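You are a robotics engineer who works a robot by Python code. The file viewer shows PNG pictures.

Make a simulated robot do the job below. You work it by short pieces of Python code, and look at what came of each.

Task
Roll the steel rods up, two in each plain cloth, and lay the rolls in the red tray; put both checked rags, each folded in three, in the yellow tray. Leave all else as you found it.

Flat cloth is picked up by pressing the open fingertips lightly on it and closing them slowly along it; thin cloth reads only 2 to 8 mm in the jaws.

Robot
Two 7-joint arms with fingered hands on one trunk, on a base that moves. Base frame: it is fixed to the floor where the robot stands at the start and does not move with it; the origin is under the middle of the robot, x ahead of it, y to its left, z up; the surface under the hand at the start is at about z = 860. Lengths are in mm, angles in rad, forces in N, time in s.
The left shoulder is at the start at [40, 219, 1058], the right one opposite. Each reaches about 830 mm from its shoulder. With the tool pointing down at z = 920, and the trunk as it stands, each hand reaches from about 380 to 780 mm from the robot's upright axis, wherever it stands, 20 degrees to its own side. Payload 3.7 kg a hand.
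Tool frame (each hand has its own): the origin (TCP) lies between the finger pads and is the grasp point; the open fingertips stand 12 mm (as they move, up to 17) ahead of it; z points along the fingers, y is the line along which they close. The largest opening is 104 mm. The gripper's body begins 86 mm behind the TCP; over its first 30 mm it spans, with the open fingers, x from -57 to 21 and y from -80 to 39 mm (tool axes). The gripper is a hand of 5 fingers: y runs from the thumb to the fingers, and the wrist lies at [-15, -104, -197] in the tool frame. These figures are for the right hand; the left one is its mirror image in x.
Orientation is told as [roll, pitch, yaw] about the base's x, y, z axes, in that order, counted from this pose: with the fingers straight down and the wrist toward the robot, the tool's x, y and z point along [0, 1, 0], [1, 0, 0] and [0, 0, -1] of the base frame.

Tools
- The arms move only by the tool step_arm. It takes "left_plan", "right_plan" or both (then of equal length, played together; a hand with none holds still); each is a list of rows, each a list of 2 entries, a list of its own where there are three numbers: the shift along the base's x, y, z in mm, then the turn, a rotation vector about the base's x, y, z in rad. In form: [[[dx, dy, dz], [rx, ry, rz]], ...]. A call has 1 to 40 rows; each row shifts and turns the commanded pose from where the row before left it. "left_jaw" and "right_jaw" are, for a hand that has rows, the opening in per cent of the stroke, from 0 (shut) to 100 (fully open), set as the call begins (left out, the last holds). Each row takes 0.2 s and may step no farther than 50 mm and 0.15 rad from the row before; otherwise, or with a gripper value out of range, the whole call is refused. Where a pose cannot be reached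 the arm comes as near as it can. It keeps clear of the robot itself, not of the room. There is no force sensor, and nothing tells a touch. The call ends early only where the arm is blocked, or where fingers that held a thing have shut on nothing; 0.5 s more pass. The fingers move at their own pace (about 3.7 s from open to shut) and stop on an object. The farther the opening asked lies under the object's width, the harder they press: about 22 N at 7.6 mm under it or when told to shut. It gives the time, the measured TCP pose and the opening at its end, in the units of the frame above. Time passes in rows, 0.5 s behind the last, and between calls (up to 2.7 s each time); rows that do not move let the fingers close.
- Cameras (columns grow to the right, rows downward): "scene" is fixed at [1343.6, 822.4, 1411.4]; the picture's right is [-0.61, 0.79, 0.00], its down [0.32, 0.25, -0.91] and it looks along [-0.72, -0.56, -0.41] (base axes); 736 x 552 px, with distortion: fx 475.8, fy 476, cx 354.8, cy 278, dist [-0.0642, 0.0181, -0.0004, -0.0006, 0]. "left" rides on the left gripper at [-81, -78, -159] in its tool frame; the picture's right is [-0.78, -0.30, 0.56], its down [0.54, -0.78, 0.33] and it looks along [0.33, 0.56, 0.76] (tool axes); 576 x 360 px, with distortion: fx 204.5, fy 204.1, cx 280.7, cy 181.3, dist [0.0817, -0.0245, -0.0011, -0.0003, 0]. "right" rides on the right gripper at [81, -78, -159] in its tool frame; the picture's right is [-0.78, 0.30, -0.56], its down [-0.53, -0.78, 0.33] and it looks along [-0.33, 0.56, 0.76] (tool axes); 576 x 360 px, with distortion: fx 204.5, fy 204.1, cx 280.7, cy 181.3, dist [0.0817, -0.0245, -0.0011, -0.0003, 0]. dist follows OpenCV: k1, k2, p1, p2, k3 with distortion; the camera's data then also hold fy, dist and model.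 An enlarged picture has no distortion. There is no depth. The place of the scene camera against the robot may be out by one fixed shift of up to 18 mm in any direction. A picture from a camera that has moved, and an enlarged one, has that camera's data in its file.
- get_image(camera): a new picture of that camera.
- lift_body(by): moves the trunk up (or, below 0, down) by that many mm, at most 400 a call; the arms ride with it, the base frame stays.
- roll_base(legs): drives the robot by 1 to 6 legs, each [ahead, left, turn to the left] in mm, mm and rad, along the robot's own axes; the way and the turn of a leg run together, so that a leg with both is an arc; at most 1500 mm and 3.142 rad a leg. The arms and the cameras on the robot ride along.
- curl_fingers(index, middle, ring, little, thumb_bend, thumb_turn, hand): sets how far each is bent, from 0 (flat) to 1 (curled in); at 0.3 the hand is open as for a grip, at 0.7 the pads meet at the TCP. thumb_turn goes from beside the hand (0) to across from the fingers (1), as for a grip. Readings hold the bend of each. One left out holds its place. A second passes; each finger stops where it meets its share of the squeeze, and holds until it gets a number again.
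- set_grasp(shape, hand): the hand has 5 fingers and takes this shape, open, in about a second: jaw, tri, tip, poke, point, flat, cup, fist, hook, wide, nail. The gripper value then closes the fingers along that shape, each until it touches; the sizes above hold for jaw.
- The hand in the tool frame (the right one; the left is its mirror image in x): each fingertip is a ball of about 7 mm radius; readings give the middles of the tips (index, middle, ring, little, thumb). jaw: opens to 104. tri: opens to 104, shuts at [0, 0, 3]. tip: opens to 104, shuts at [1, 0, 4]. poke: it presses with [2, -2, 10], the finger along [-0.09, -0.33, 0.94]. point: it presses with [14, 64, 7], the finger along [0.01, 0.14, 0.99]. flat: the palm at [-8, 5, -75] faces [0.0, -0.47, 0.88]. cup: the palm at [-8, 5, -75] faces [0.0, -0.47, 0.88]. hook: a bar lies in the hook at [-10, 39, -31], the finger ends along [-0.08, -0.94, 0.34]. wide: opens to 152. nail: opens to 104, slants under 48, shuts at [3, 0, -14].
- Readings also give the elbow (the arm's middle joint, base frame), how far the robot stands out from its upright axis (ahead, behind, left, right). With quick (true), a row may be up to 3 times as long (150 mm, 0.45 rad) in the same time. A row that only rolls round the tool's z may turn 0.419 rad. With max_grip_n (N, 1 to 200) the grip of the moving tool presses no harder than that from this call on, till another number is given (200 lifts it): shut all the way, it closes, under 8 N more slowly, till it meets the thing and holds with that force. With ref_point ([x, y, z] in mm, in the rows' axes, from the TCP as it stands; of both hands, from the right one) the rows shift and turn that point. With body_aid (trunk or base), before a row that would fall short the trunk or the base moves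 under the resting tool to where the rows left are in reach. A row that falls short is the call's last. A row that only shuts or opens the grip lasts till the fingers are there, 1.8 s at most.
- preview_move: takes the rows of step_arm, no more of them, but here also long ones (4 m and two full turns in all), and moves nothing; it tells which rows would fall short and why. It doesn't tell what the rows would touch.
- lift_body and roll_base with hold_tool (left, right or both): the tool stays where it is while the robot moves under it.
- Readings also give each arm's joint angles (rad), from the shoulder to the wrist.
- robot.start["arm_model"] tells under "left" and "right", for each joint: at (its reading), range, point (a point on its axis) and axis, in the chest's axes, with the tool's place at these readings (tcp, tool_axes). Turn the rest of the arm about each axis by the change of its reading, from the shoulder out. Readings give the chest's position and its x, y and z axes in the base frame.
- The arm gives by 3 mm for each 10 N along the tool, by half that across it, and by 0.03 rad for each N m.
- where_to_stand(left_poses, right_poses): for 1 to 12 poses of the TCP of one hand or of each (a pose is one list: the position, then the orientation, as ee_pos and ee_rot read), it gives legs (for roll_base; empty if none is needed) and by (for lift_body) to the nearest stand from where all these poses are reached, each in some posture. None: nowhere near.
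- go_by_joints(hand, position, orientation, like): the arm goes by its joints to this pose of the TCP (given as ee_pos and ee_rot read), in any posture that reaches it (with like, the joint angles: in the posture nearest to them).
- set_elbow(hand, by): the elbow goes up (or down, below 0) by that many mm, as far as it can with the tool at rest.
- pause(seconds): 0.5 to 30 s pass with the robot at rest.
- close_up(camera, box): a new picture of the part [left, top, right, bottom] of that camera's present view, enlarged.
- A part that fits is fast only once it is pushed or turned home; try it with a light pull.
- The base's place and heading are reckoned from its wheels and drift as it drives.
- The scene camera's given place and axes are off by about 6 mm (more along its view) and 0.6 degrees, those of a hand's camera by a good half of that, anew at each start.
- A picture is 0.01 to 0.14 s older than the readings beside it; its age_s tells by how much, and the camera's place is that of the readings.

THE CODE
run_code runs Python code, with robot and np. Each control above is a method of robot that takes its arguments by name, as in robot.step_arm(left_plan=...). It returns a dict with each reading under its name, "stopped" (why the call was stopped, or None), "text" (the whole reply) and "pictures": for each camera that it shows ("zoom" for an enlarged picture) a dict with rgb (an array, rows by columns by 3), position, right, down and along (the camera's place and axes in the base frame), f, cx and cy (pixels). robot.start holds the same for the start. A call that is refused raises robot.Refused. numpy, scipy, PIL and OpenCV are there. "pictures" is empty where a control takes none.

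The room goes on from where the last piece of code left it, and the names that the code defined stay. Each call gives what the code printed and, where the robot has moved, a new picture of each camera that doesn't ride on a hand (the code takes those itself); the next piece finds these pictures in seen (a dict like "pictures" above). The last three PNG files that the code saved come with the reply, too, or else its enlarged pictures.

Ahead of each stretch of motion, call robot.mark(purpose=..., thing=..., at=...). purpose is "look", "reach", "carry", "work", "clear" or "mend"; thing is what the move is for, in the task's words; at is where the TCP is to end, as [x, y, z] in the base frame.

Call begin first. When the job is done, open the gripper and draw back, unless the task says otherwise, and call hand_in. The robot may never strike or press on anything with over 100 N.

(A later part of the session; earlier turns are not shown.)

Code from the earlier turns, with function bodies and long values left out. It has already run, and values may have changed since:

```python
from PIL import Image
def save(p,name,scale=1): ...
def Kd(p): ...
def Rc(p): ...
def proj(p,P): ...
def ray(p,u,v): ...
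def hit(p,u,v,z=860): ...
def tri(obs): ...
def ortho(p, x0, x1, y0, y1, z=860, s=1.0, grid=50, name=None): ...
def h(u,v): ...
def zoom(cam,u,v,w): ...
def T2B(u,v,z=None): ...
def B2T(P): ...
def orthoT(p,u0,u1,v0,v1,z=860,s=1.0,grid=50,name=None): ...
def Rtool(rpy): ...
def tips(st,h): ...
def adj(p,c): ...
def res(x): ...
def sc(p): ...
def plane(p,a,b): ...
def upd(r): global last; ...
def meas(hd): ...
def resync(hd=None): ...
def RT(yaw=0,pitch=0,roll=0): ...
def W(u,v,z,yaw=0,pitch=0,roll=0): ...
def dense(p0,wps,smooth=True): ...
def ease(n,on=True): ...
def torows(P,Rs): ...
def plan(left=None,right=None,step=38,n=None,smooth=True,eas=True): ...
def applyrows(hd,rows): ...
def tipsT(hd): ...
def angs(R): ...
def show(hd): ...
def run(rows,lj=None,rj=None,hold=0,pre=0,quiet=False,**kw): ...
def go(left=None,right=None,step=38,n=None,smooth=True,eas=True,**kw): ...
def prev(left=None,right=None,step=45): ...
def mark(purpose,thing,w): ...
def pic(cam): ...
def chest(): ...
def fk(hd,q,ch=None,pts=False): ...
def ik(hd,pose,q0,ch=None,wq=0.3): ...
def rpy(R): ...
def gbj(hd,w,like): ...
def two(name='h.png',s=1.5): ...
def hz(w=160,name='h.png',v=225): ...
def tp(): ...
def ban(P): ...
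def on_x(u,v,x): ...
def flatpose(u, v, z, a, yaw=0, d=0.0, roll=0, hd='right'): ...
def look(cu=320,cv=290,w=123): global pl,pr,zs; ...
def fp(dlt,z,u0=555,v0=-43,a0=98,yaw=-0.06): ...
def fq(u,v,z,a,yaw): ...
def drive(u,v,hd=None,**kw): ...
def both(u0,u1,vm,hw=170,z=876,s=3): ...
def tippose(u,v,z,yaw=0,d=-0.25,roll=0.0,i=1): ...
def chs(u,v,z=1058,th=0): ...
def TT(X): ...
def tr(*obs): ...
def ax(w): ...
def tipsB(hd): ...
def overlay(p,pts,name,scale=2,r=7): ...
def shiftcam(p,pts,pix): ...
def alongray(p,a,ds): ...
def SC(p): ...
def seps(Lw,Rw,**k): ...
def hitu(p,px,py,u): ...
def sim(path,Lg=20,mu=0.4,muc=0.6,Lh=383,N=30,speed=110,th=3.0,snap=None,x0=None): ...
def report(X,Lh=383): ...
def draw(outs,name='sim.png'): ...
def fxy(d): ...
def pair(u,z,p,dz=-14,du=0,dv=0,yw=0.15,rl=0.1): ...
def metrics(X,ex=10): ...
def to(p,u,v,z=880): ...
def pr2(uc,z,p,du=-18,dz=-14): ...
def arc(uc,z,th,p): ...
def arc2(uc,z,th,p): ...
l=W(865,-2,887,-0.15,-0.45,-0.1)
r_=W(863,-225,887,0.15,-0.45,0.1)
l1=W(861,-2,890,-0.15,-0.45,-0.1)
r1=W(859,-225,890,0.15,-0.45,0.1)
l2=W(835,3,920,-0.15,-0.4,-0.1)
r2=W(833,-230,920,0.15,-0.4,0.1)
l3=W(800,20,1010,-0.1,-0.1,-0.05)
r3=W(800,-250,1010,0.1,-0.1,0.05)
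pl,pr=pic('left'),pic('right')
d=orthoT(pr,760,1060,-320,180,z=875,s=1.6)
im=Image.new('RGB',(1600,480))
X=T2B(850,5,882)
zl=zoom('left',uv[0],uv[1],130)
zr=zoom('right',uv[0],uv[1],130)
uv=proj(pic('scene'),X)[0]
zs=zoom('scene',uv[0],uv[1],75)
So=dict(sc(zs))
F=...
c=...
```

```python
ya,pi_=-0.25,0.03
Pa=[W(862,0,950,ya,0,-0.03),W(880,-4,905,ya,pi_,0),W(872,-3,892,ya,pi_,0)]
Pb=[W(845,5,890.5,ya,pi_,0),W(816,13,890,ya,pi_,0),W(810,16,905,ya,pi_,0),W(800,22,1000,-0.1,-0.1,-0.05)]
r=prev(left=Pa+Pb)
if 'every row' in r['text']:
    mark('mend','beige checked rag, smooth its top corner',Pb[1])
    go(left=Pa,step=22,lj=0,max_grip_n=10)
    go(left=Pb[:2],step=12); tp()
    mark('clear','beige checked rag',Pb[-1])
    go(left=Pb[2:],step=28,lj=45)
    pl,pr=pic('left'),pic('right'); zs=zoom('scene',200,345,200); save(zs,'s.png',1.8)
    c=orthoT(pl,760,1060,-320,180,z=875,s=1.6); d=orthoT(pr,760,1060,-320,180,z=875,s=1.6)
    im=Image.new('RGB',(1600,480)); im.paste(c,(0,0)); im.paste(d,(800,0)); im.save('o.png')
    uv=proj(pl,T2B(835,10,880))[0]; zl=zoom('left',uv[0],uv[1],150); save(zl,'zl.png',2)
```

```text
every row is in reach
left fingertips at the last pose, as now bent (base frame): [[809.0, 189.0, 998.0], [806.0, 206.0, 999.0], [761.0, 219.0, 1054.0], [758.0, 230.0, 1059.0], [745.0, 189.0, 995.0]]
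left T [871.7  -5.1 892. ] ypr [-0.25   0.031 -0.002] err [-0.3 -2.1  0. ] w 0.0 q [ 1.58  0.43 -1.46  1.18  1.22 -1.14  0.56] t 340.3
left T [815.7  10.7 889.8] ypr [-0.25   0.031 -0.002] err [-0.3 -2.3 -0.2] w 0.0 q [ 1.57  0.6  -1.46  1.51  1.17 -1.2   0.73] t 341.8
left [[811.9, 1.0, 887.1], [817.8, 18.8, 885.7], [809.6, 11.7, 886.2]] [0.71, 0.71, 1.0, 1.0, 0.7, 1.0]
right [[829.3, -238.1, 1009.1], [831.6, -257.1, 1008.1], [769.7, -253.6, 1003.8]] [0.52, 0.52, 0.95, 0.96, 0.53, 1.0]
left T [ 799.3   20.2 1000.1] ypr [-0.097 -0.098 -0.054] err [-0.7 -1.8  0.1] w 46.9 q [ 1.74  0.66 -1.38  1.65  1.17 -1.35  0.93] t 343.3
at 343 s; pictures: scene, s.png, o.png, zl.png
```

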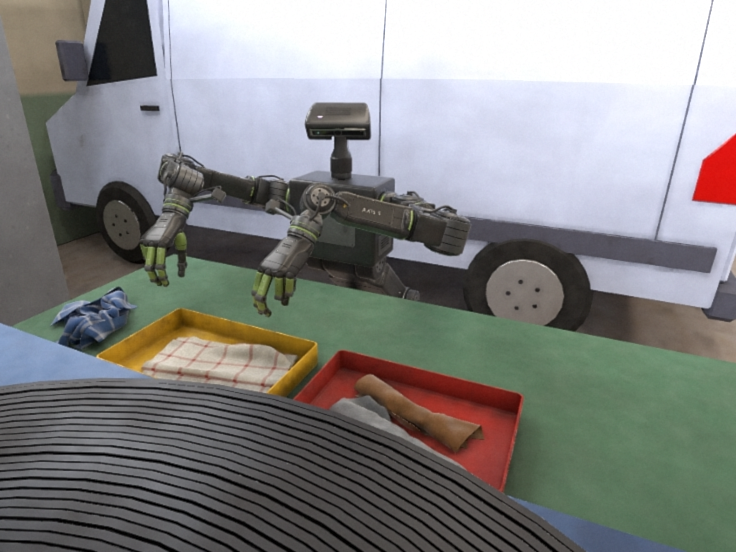

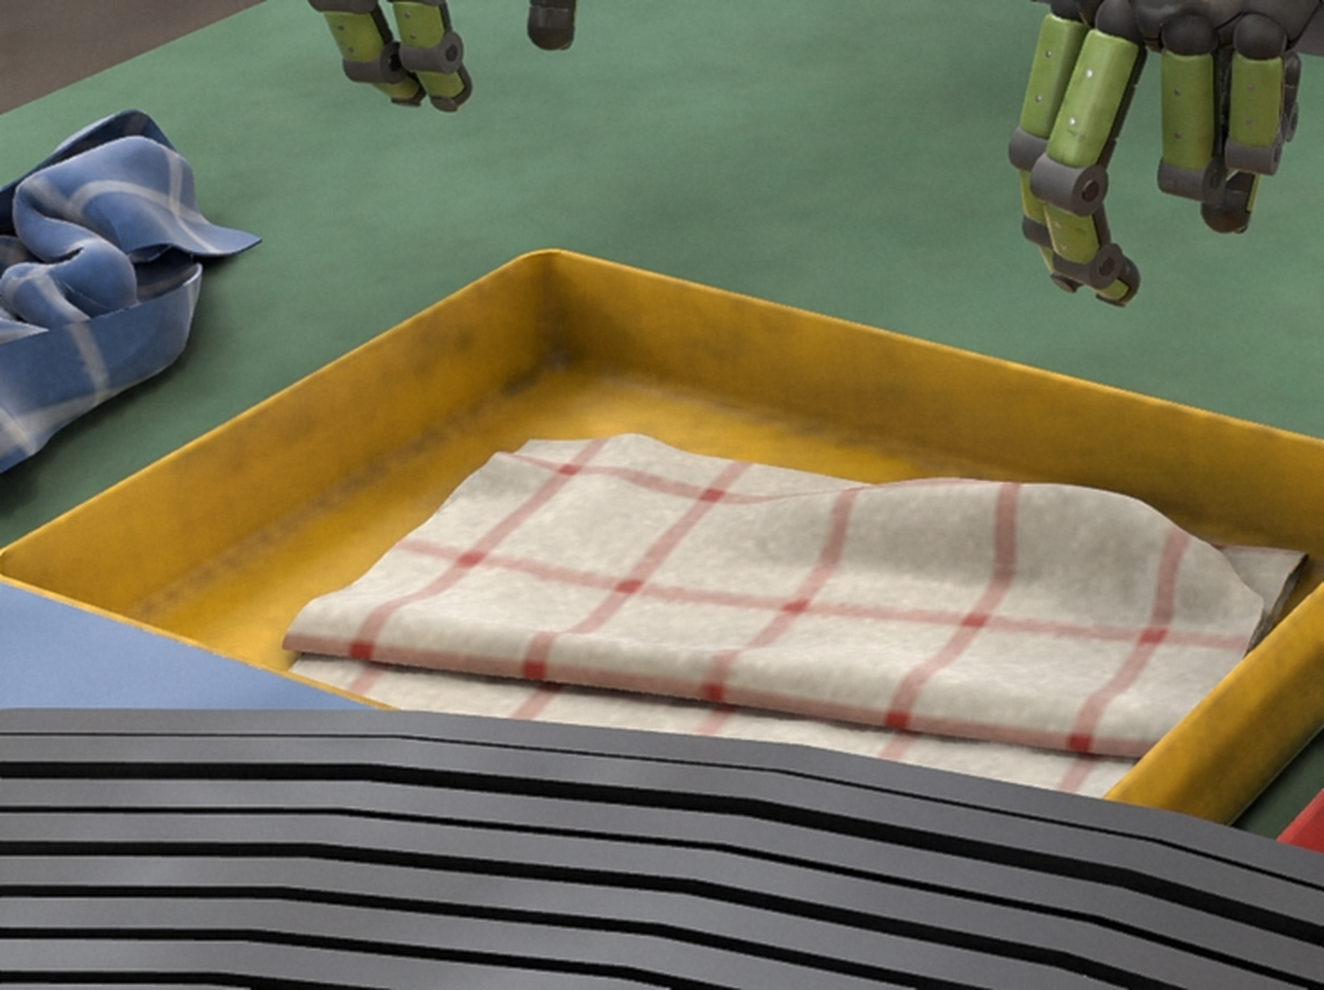

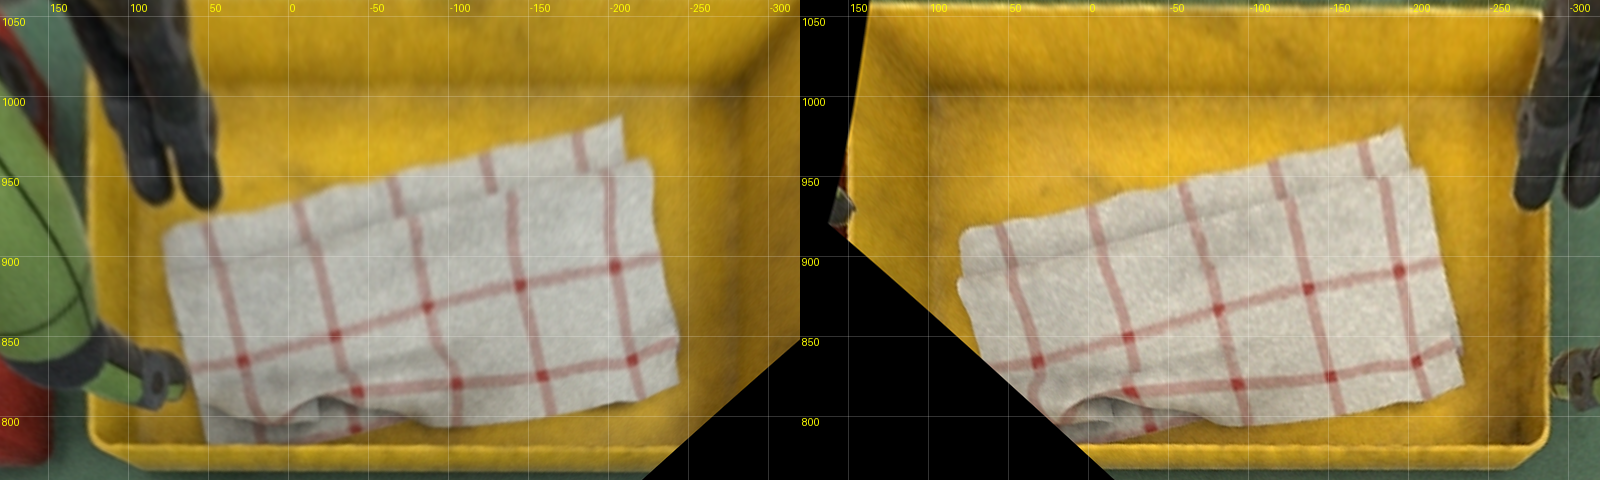

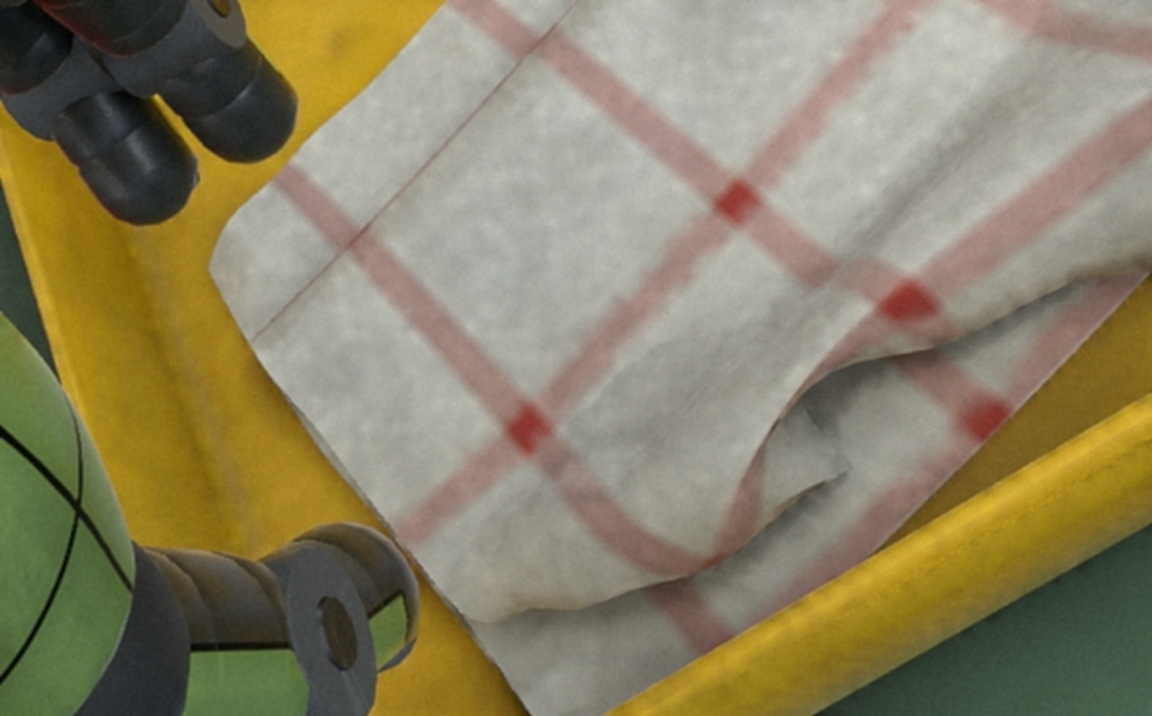

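```python
X=T2B(810,-5,882)
uv=proj(pl,X)[0]; zl=zoom('left',uv[0],uv[1],96); save(zl,'zl.png',2)
uv=proj(pr,X)[0]; zr=zoom('right',uv[0],uv[1],110); save(zr,'zr.png',2)
uv=proj(pic('scene'),X)[0]; zs=zoom('scene',uv[0],uv[1],75); save(zs,'s.png',1.6)
```

```text
at 343 s; pictures: zl.png, zr.png, s.png
```

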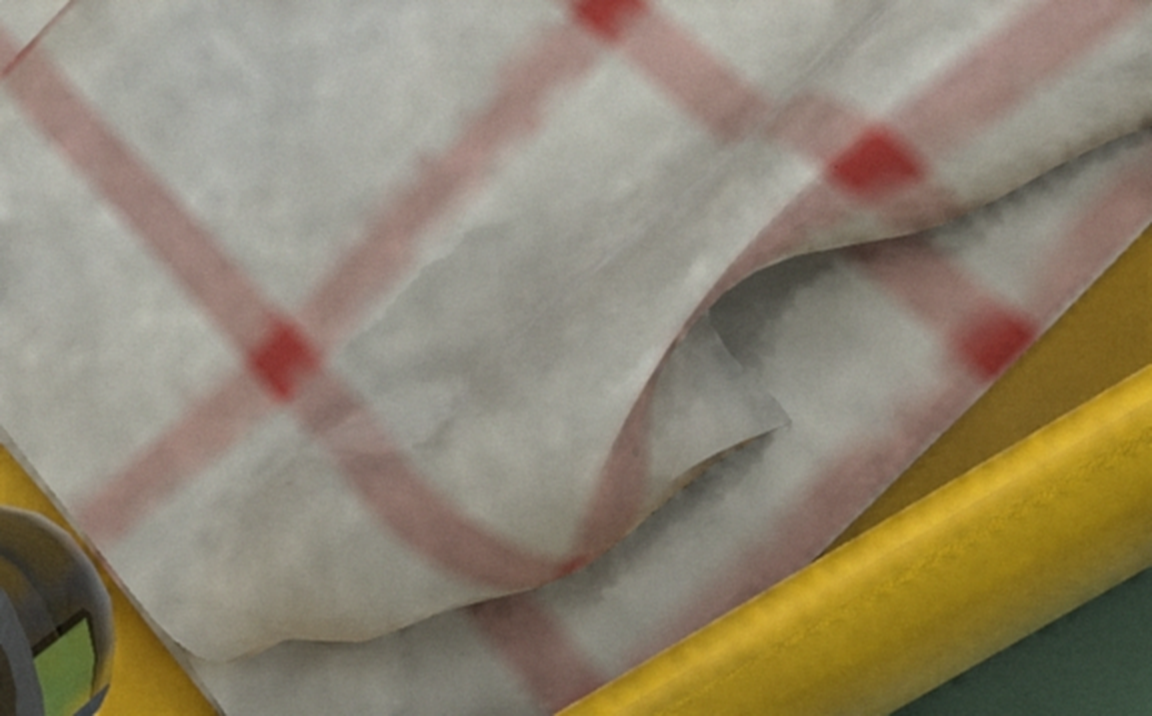

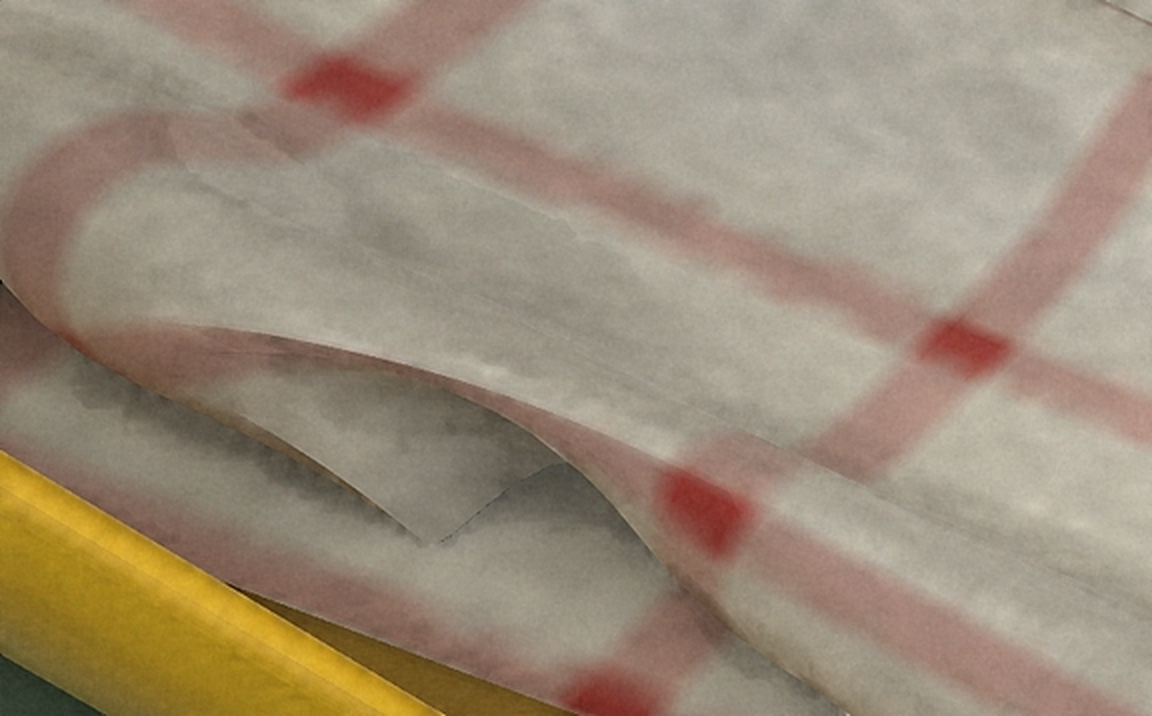

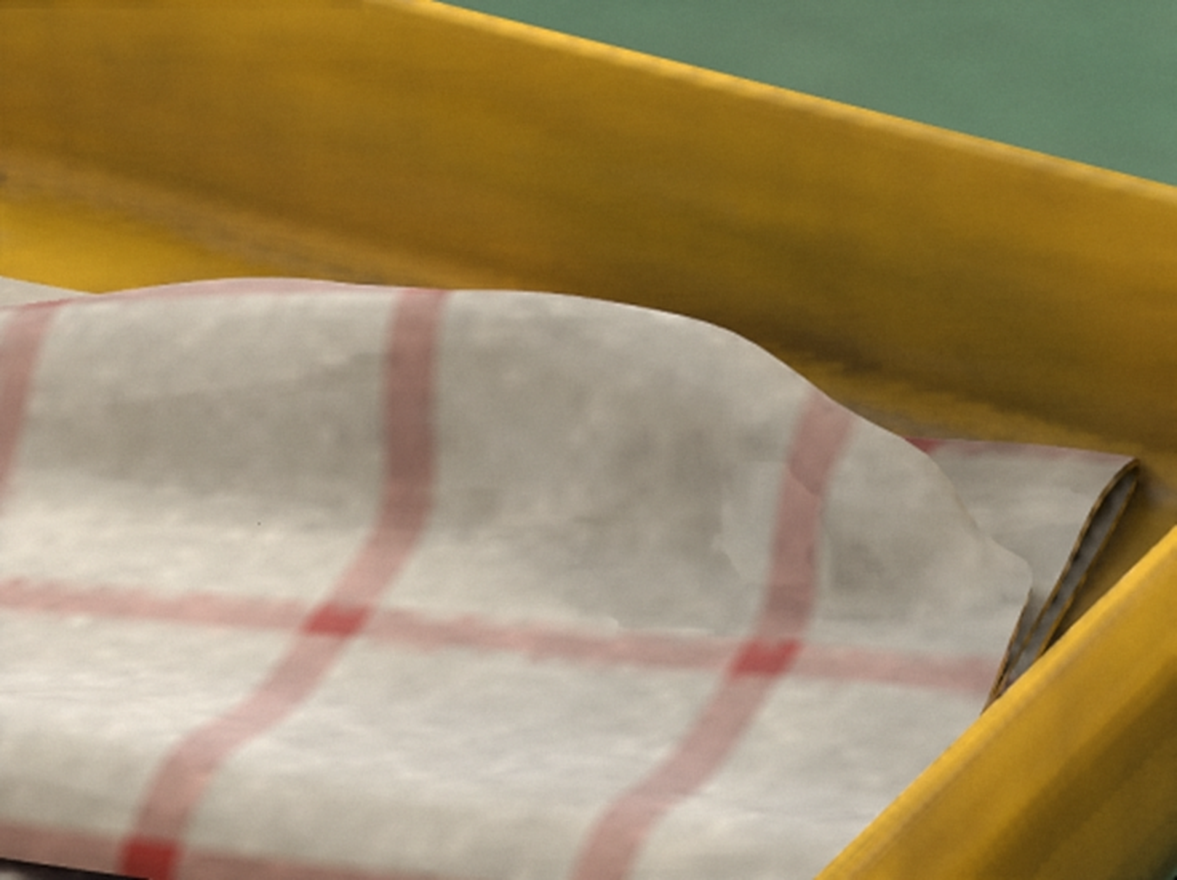

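```python
zs=zoom('scene',95,318,125); save(zs,'s.png',2)
X=T2B(880,-470,880)
uv=proj(pr,X)[0]; print(uv); zr=zoom('right',uv[0],uv[1],200); save(zr,'zr.png',2)
orthoT(pic('scene'),700,1100,-750,-250,z=880,s=2.2,name='o.png');
```

```text
[348.485 271.34 ]
at 343 s; pictures: s.png, zr.png, o.png
```

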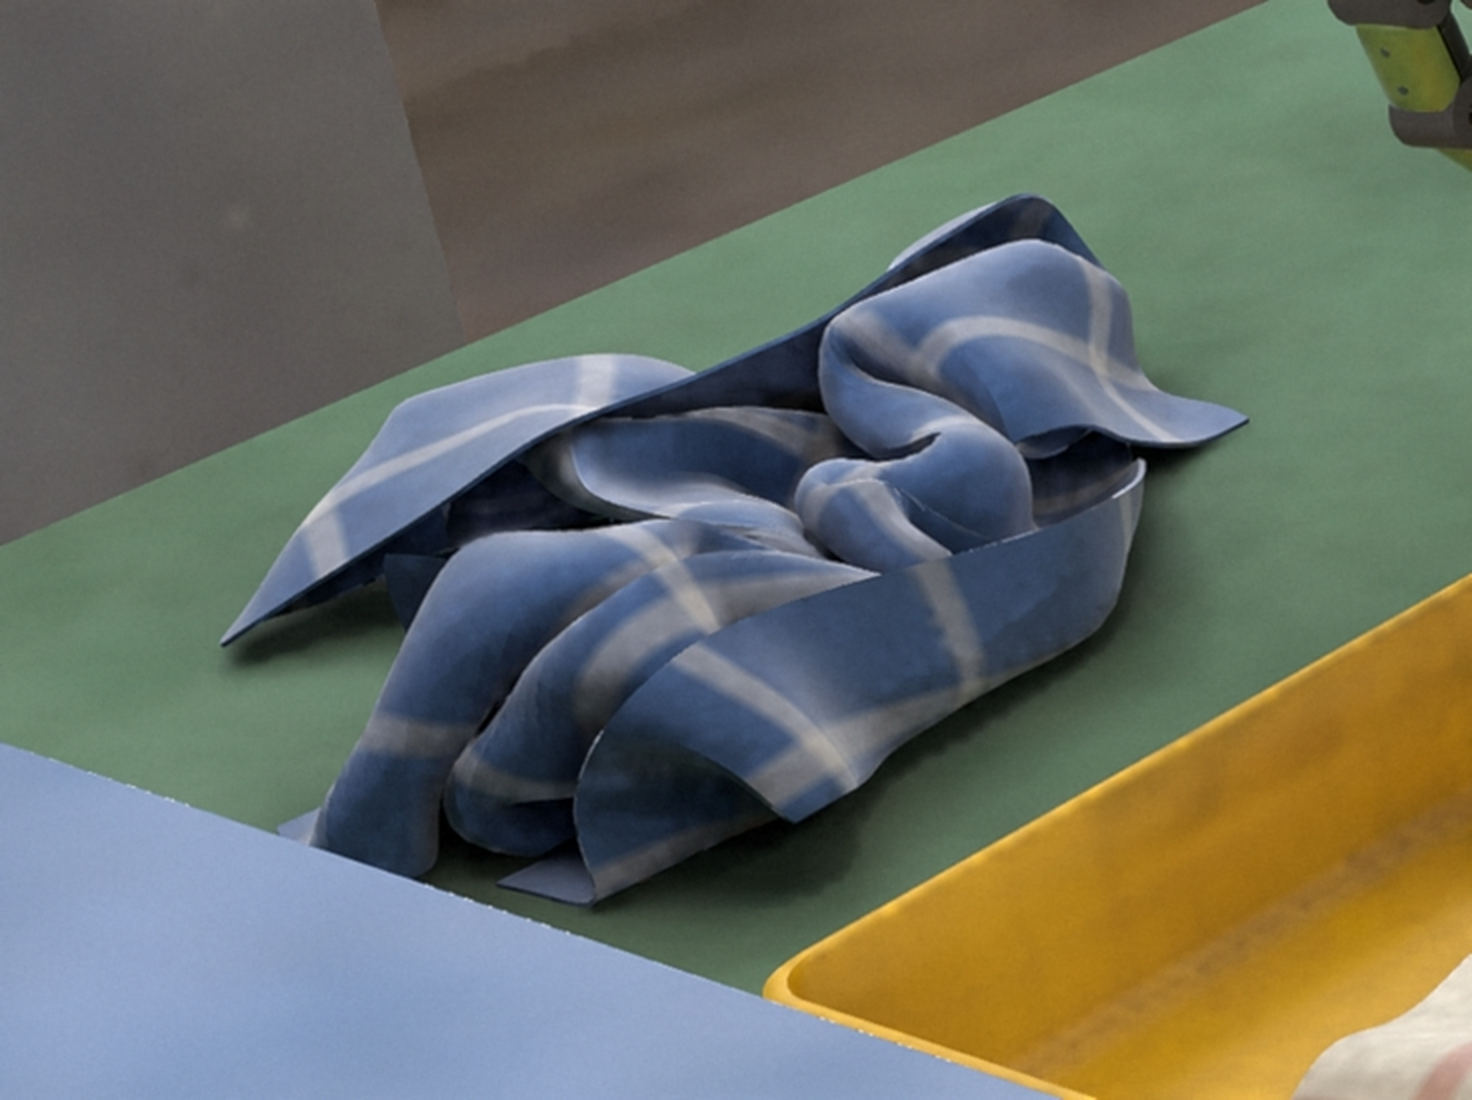

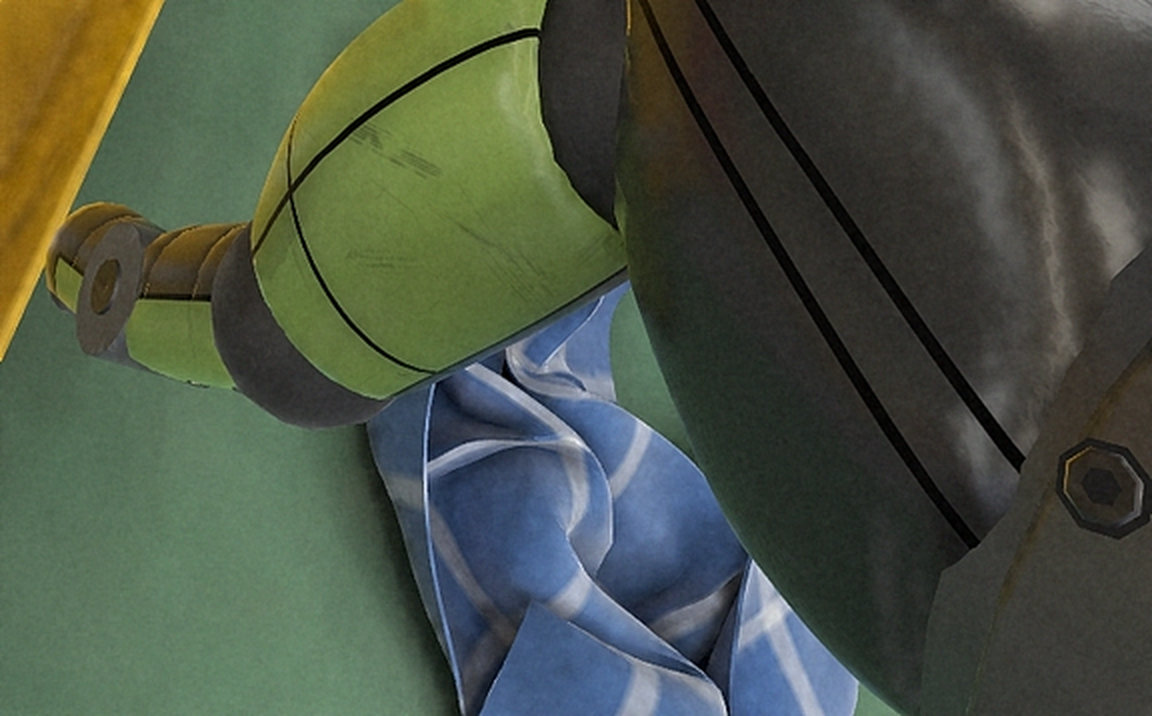

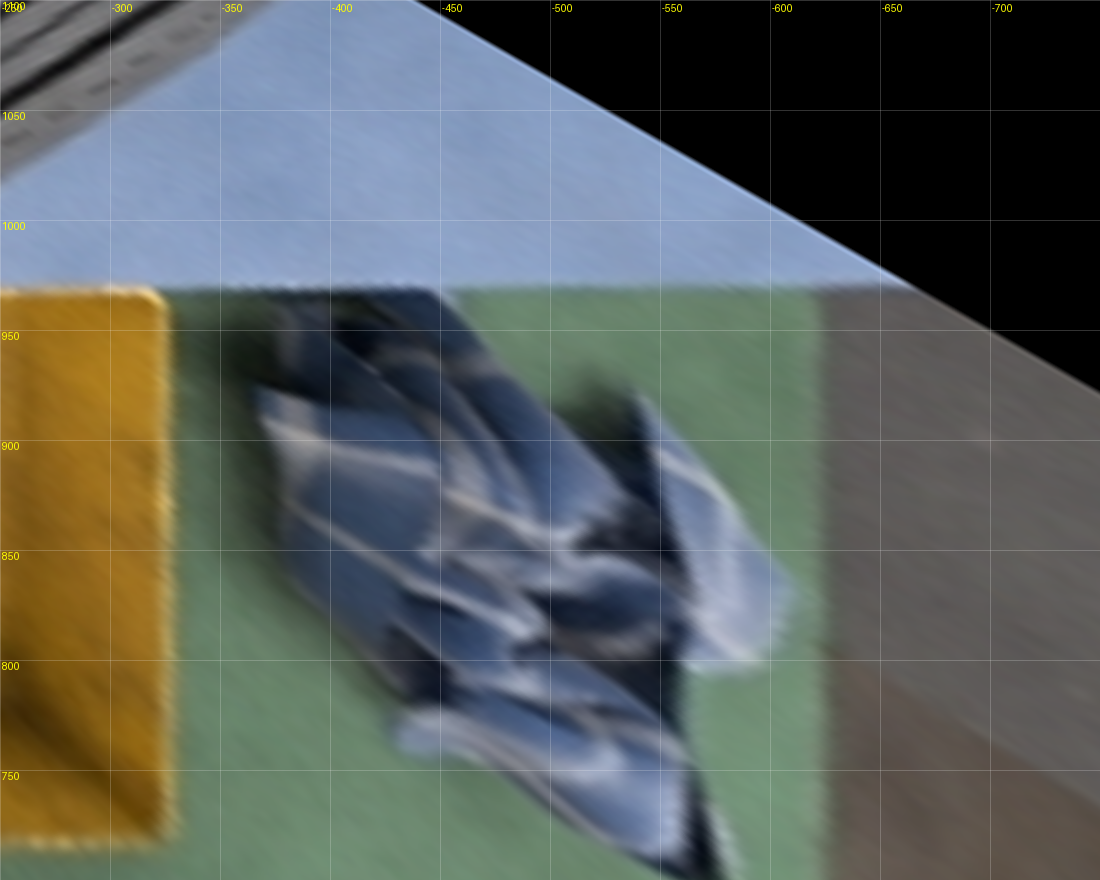

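```python
mark('reach','blue checked rag',W(755,-520,1010))
drive(165,-375)
pl,pr=two()
X=T2B(875,-470,885)
uv=proj(pl,X)[0]; zl=zoom('left',uv[0],uv[1],290); save(zl,'zl.png',2.4)
uv=proj(pr,X)[0]; zr=zoom('right',uv[0],uv[1],290); save(zr,'zr.png',2.4)
```

```text
leg [ -40.083 -264.621    0.01 ] at [ 171.2 -375.5] 0.001 None [650.0, 400.0, 470.0, 470.0]
left T [ 755.8 -240.5 1000.3] ypr [-0.086 -0.098 -0.052] err [0. 0. 0.] w 46.9 q [ 1.74  0.66 -1.38  1.64  1.17 -1.35  0.93] t 345.7
right T [ 759.1 -510.8 1009.4] ypr [ 0.114 -0.101  0.056] err [0. 0. 0.] w 46.0 q [ 2.02  0.66 -1.76  1.62  1.38 -1.12  0.95] t 345.7
at 346 s; pictures: scene, h.png, zl.png, zr.png
```

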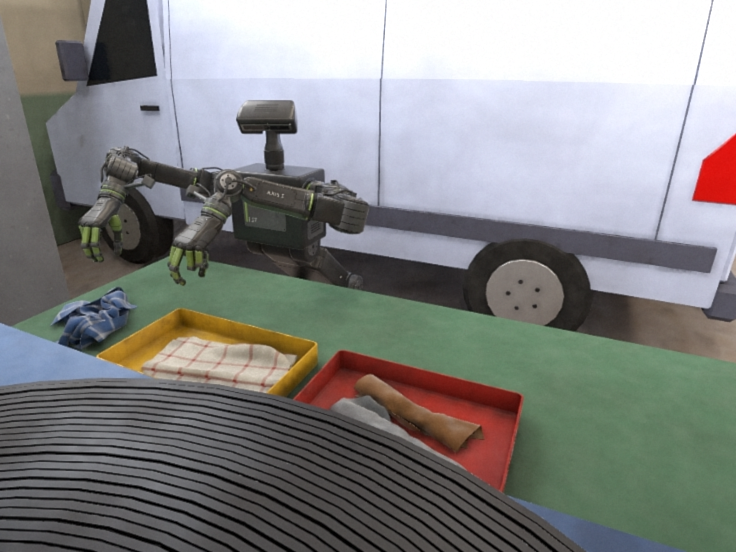

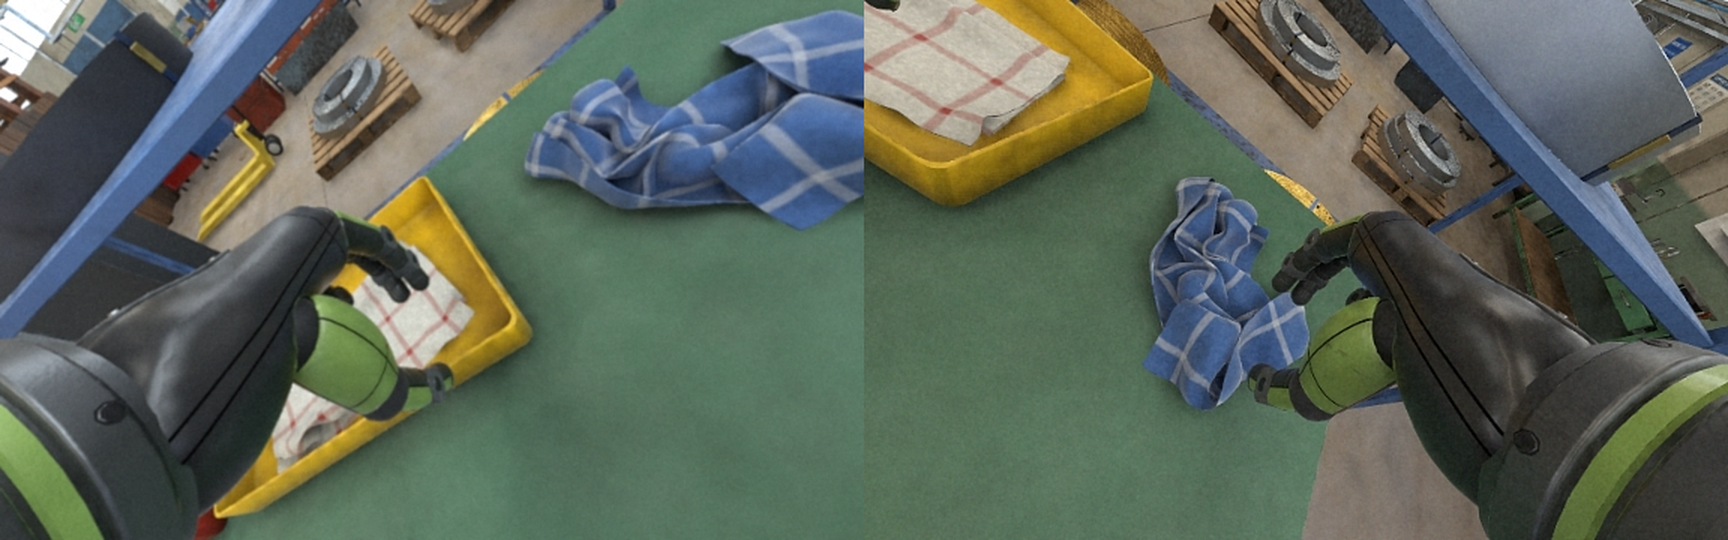

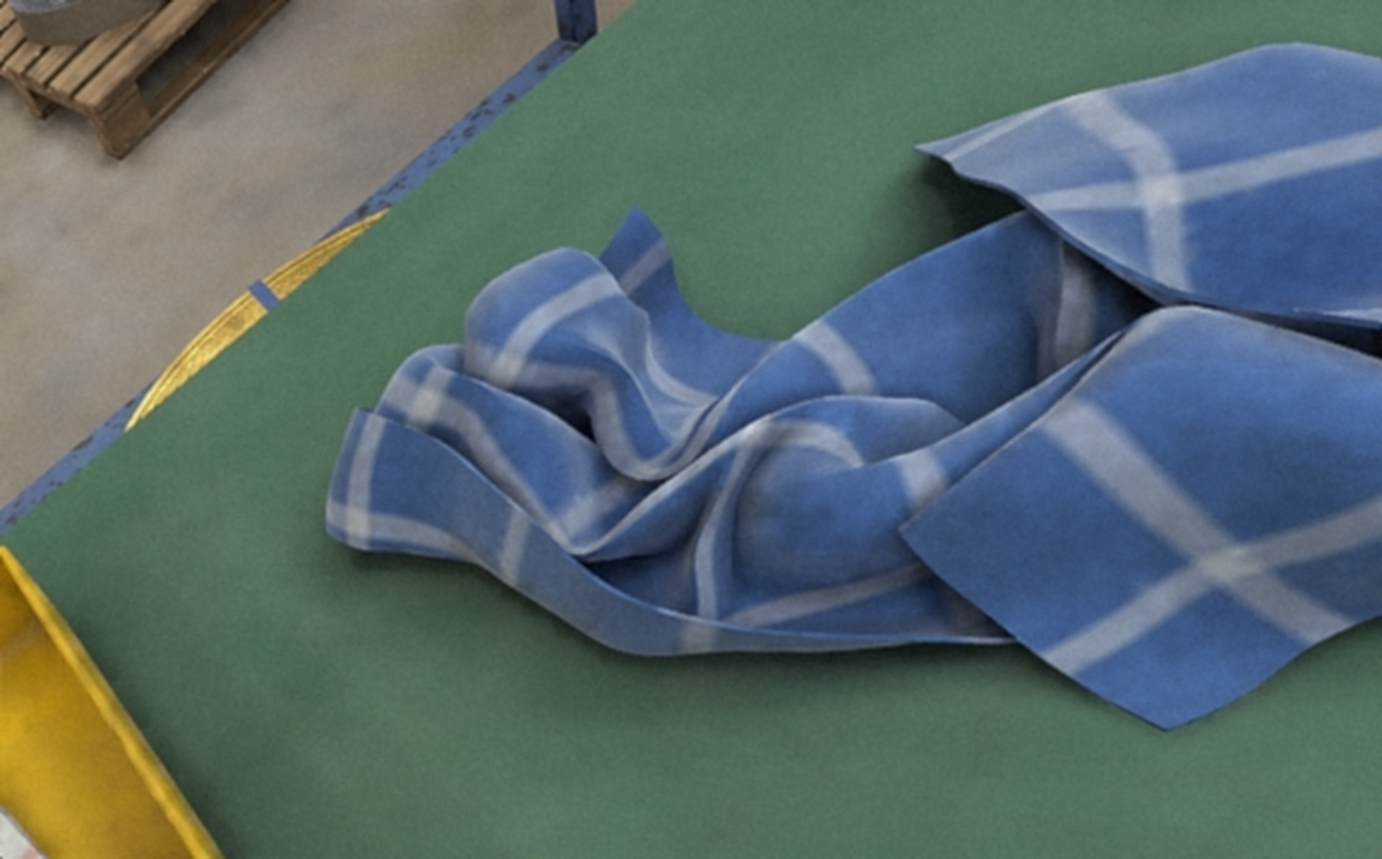

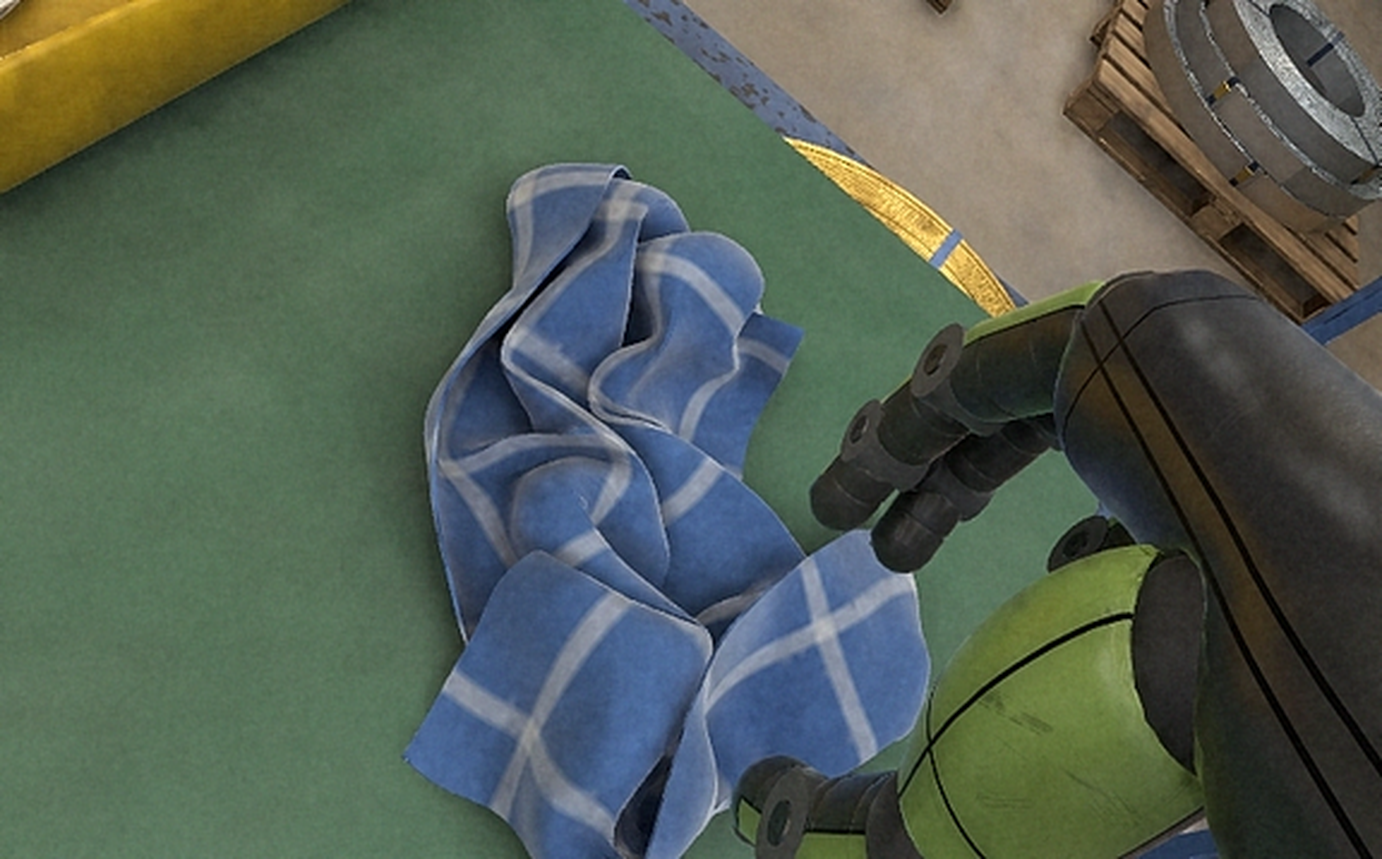

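```python
zr=zoom('right',245,230,190); save(zr,'zr.png',2.4)
zl=zoom('left',520,70,150); save(zl,'zl.png',2.4)
zs=zoom('scene',95,313,100); save(zs,'s.png',2)
```

```text
at 346 s; pictures: zr.png, zl.png, s.png
```

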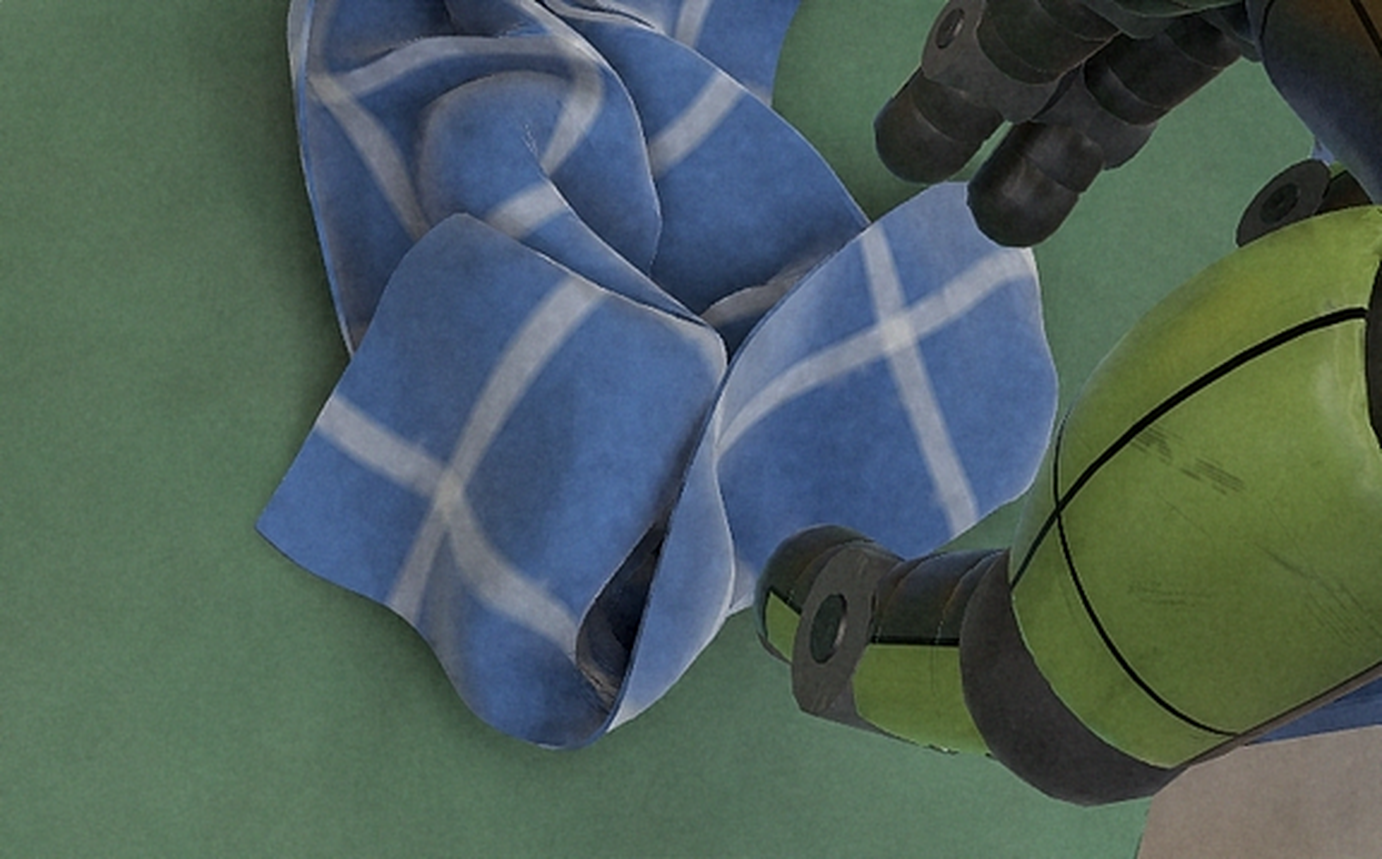

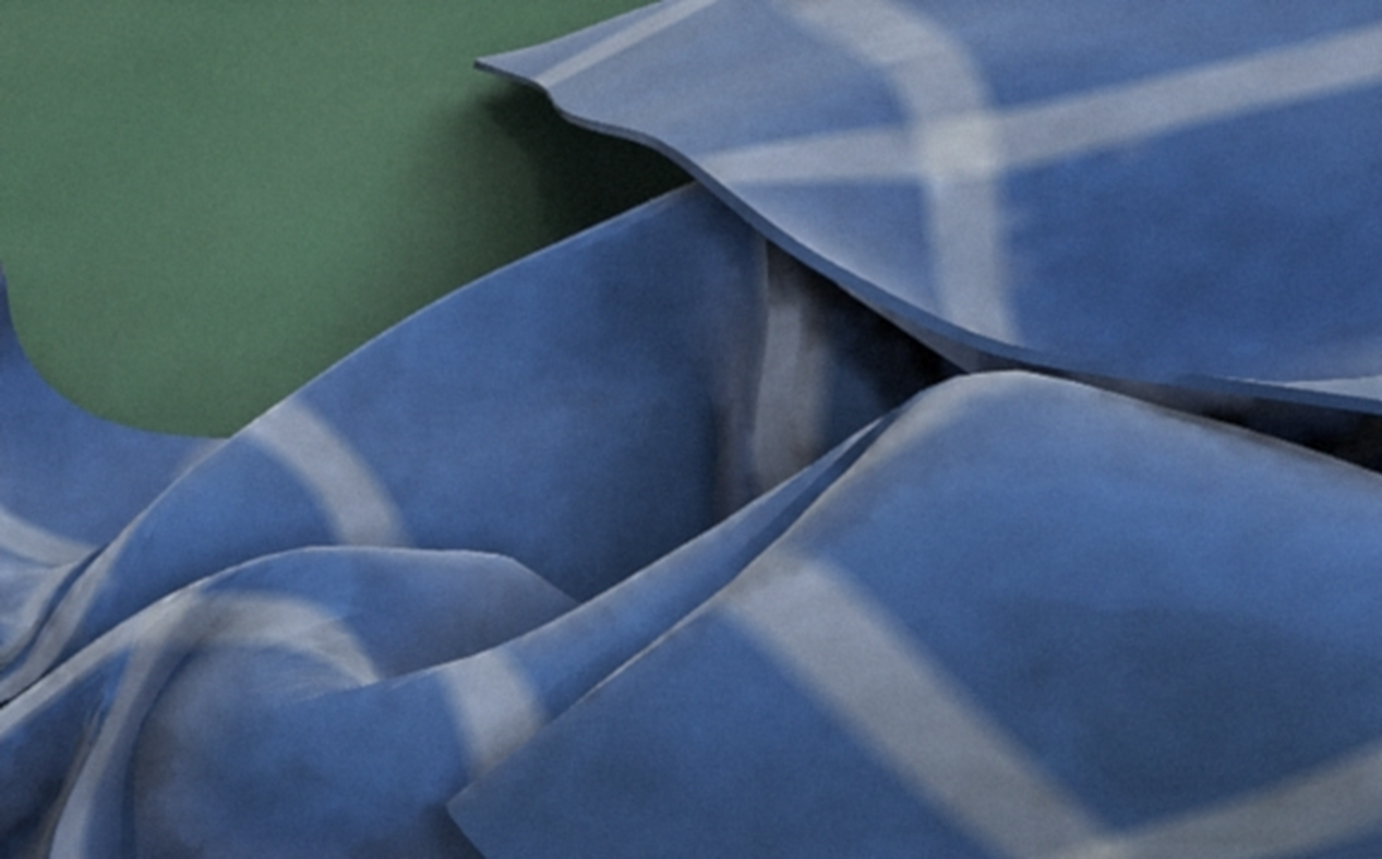

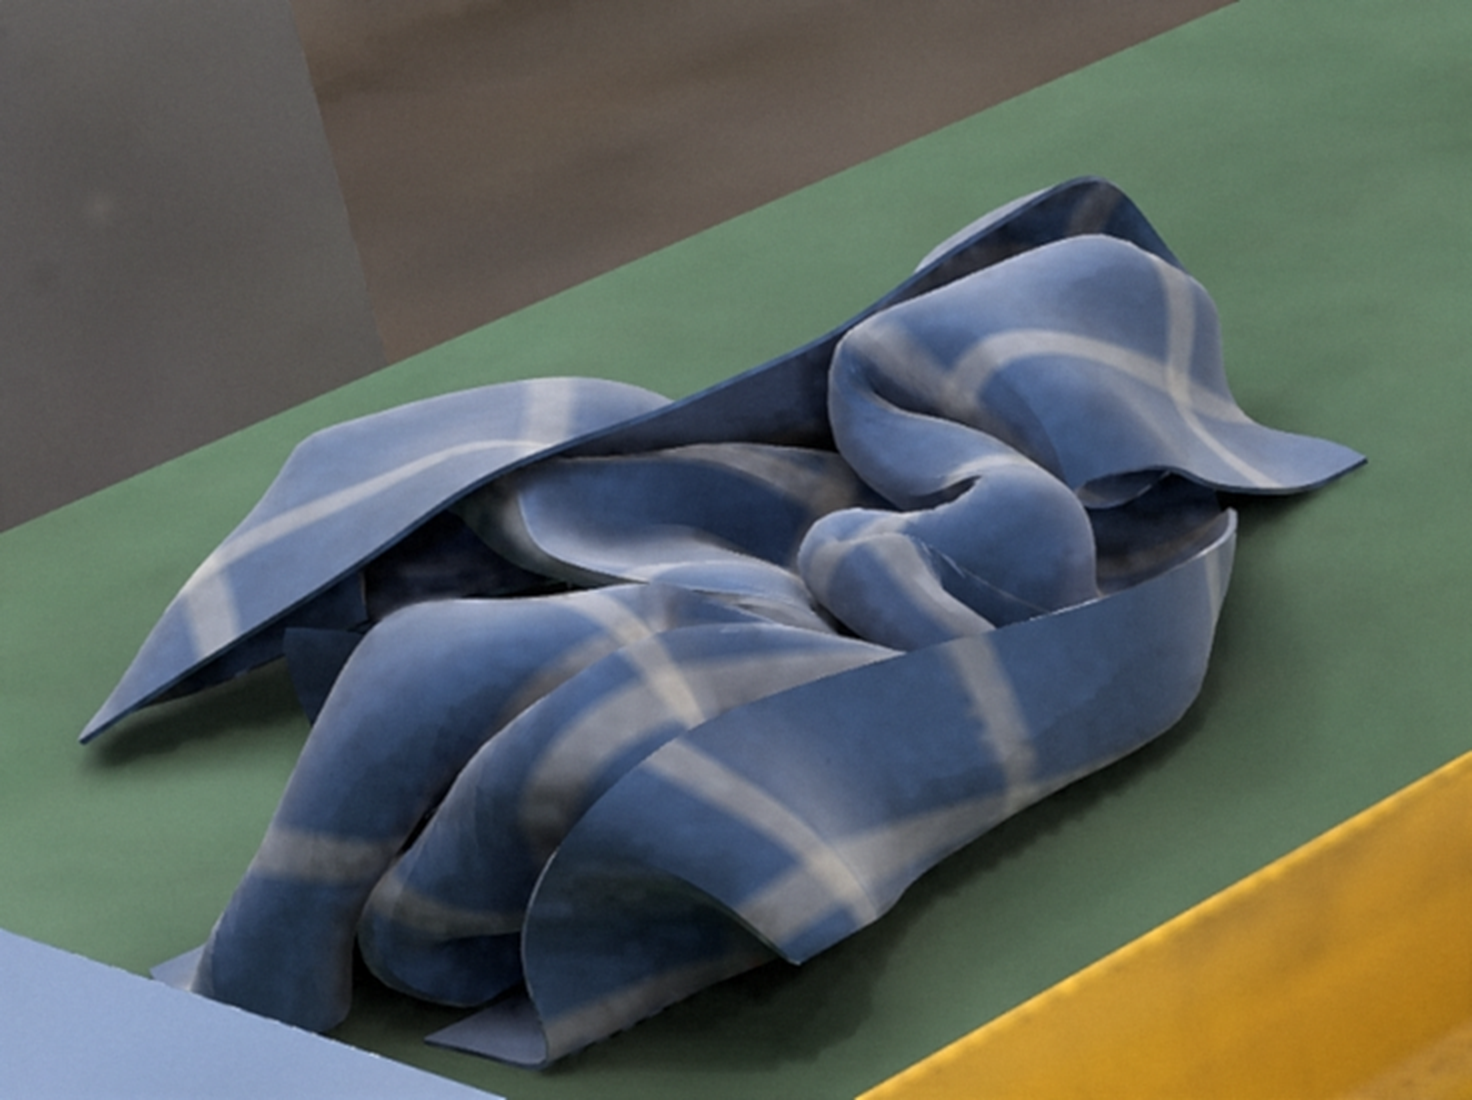

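```python
zt=zoom('scene',145,252,150); St=sc(zt); tl=tipsB('left'); trr=tipsB('right')
overlay(St,tl+trr,'o.png',1.8)
S=sc(zs)
zl3=zoom('left',520,120,110); save(zl3,'zl.png',2)
def T3(n,**k):
    o=[]
    for key,a in k.items():
        p,s_={'r':(zr,2.4),'l':(zl,2.4),'s':(S,2),'l3':(zl3,2)}[key]; o.append((p,a[0]/s_,a[1]/s_))
    print(n,*tr(*o))
T3('K1',r=(258,530),s=(1366,459)); T3('c11',r=(450,490),s=(1180,392)); T3('side1',r=(325,408),s=(1255,487)); T3('K2',l=(476,65),s=(82,741))
T3('hem2',r=(612,725),s=(1105,185)); T3('hem4',r=(872,225),l=(712,165),s=(550,452)); T3('hem5',l=(545,82),s=(220,645)); T3('c41',r=(895,330),l=(955,145))
T3('c12',r=(590,292),l=(770,585),s=(958,392))
```

```text
K1 [ 739.5 -458.8  863.5] [3.3 3.3]
c11 [ 757.5 -481.8  880.9] [3.5 3.5]
side1 [ 763.5 -456.3  869.3] [1.8 1.8]
K2 [ 913.  -567.2  871.5] [7.5 7.5]
hem2 [ 731.5 -523.9  903.8] [2.5 2.5]
hem4 [ 846.2 -528.6  905.1] [2.3 8.2 8.2]
hem5 [ 892.4 -557.3  882.1] [7.4 7.4]
c41 [ 823.3 -538.5  916.4] [0.8 0.8]
c12 [ 796.5 -486.7  902. ] [3.5 8.  6.3]
at 346 s; pictures: o.png, zl.png
```

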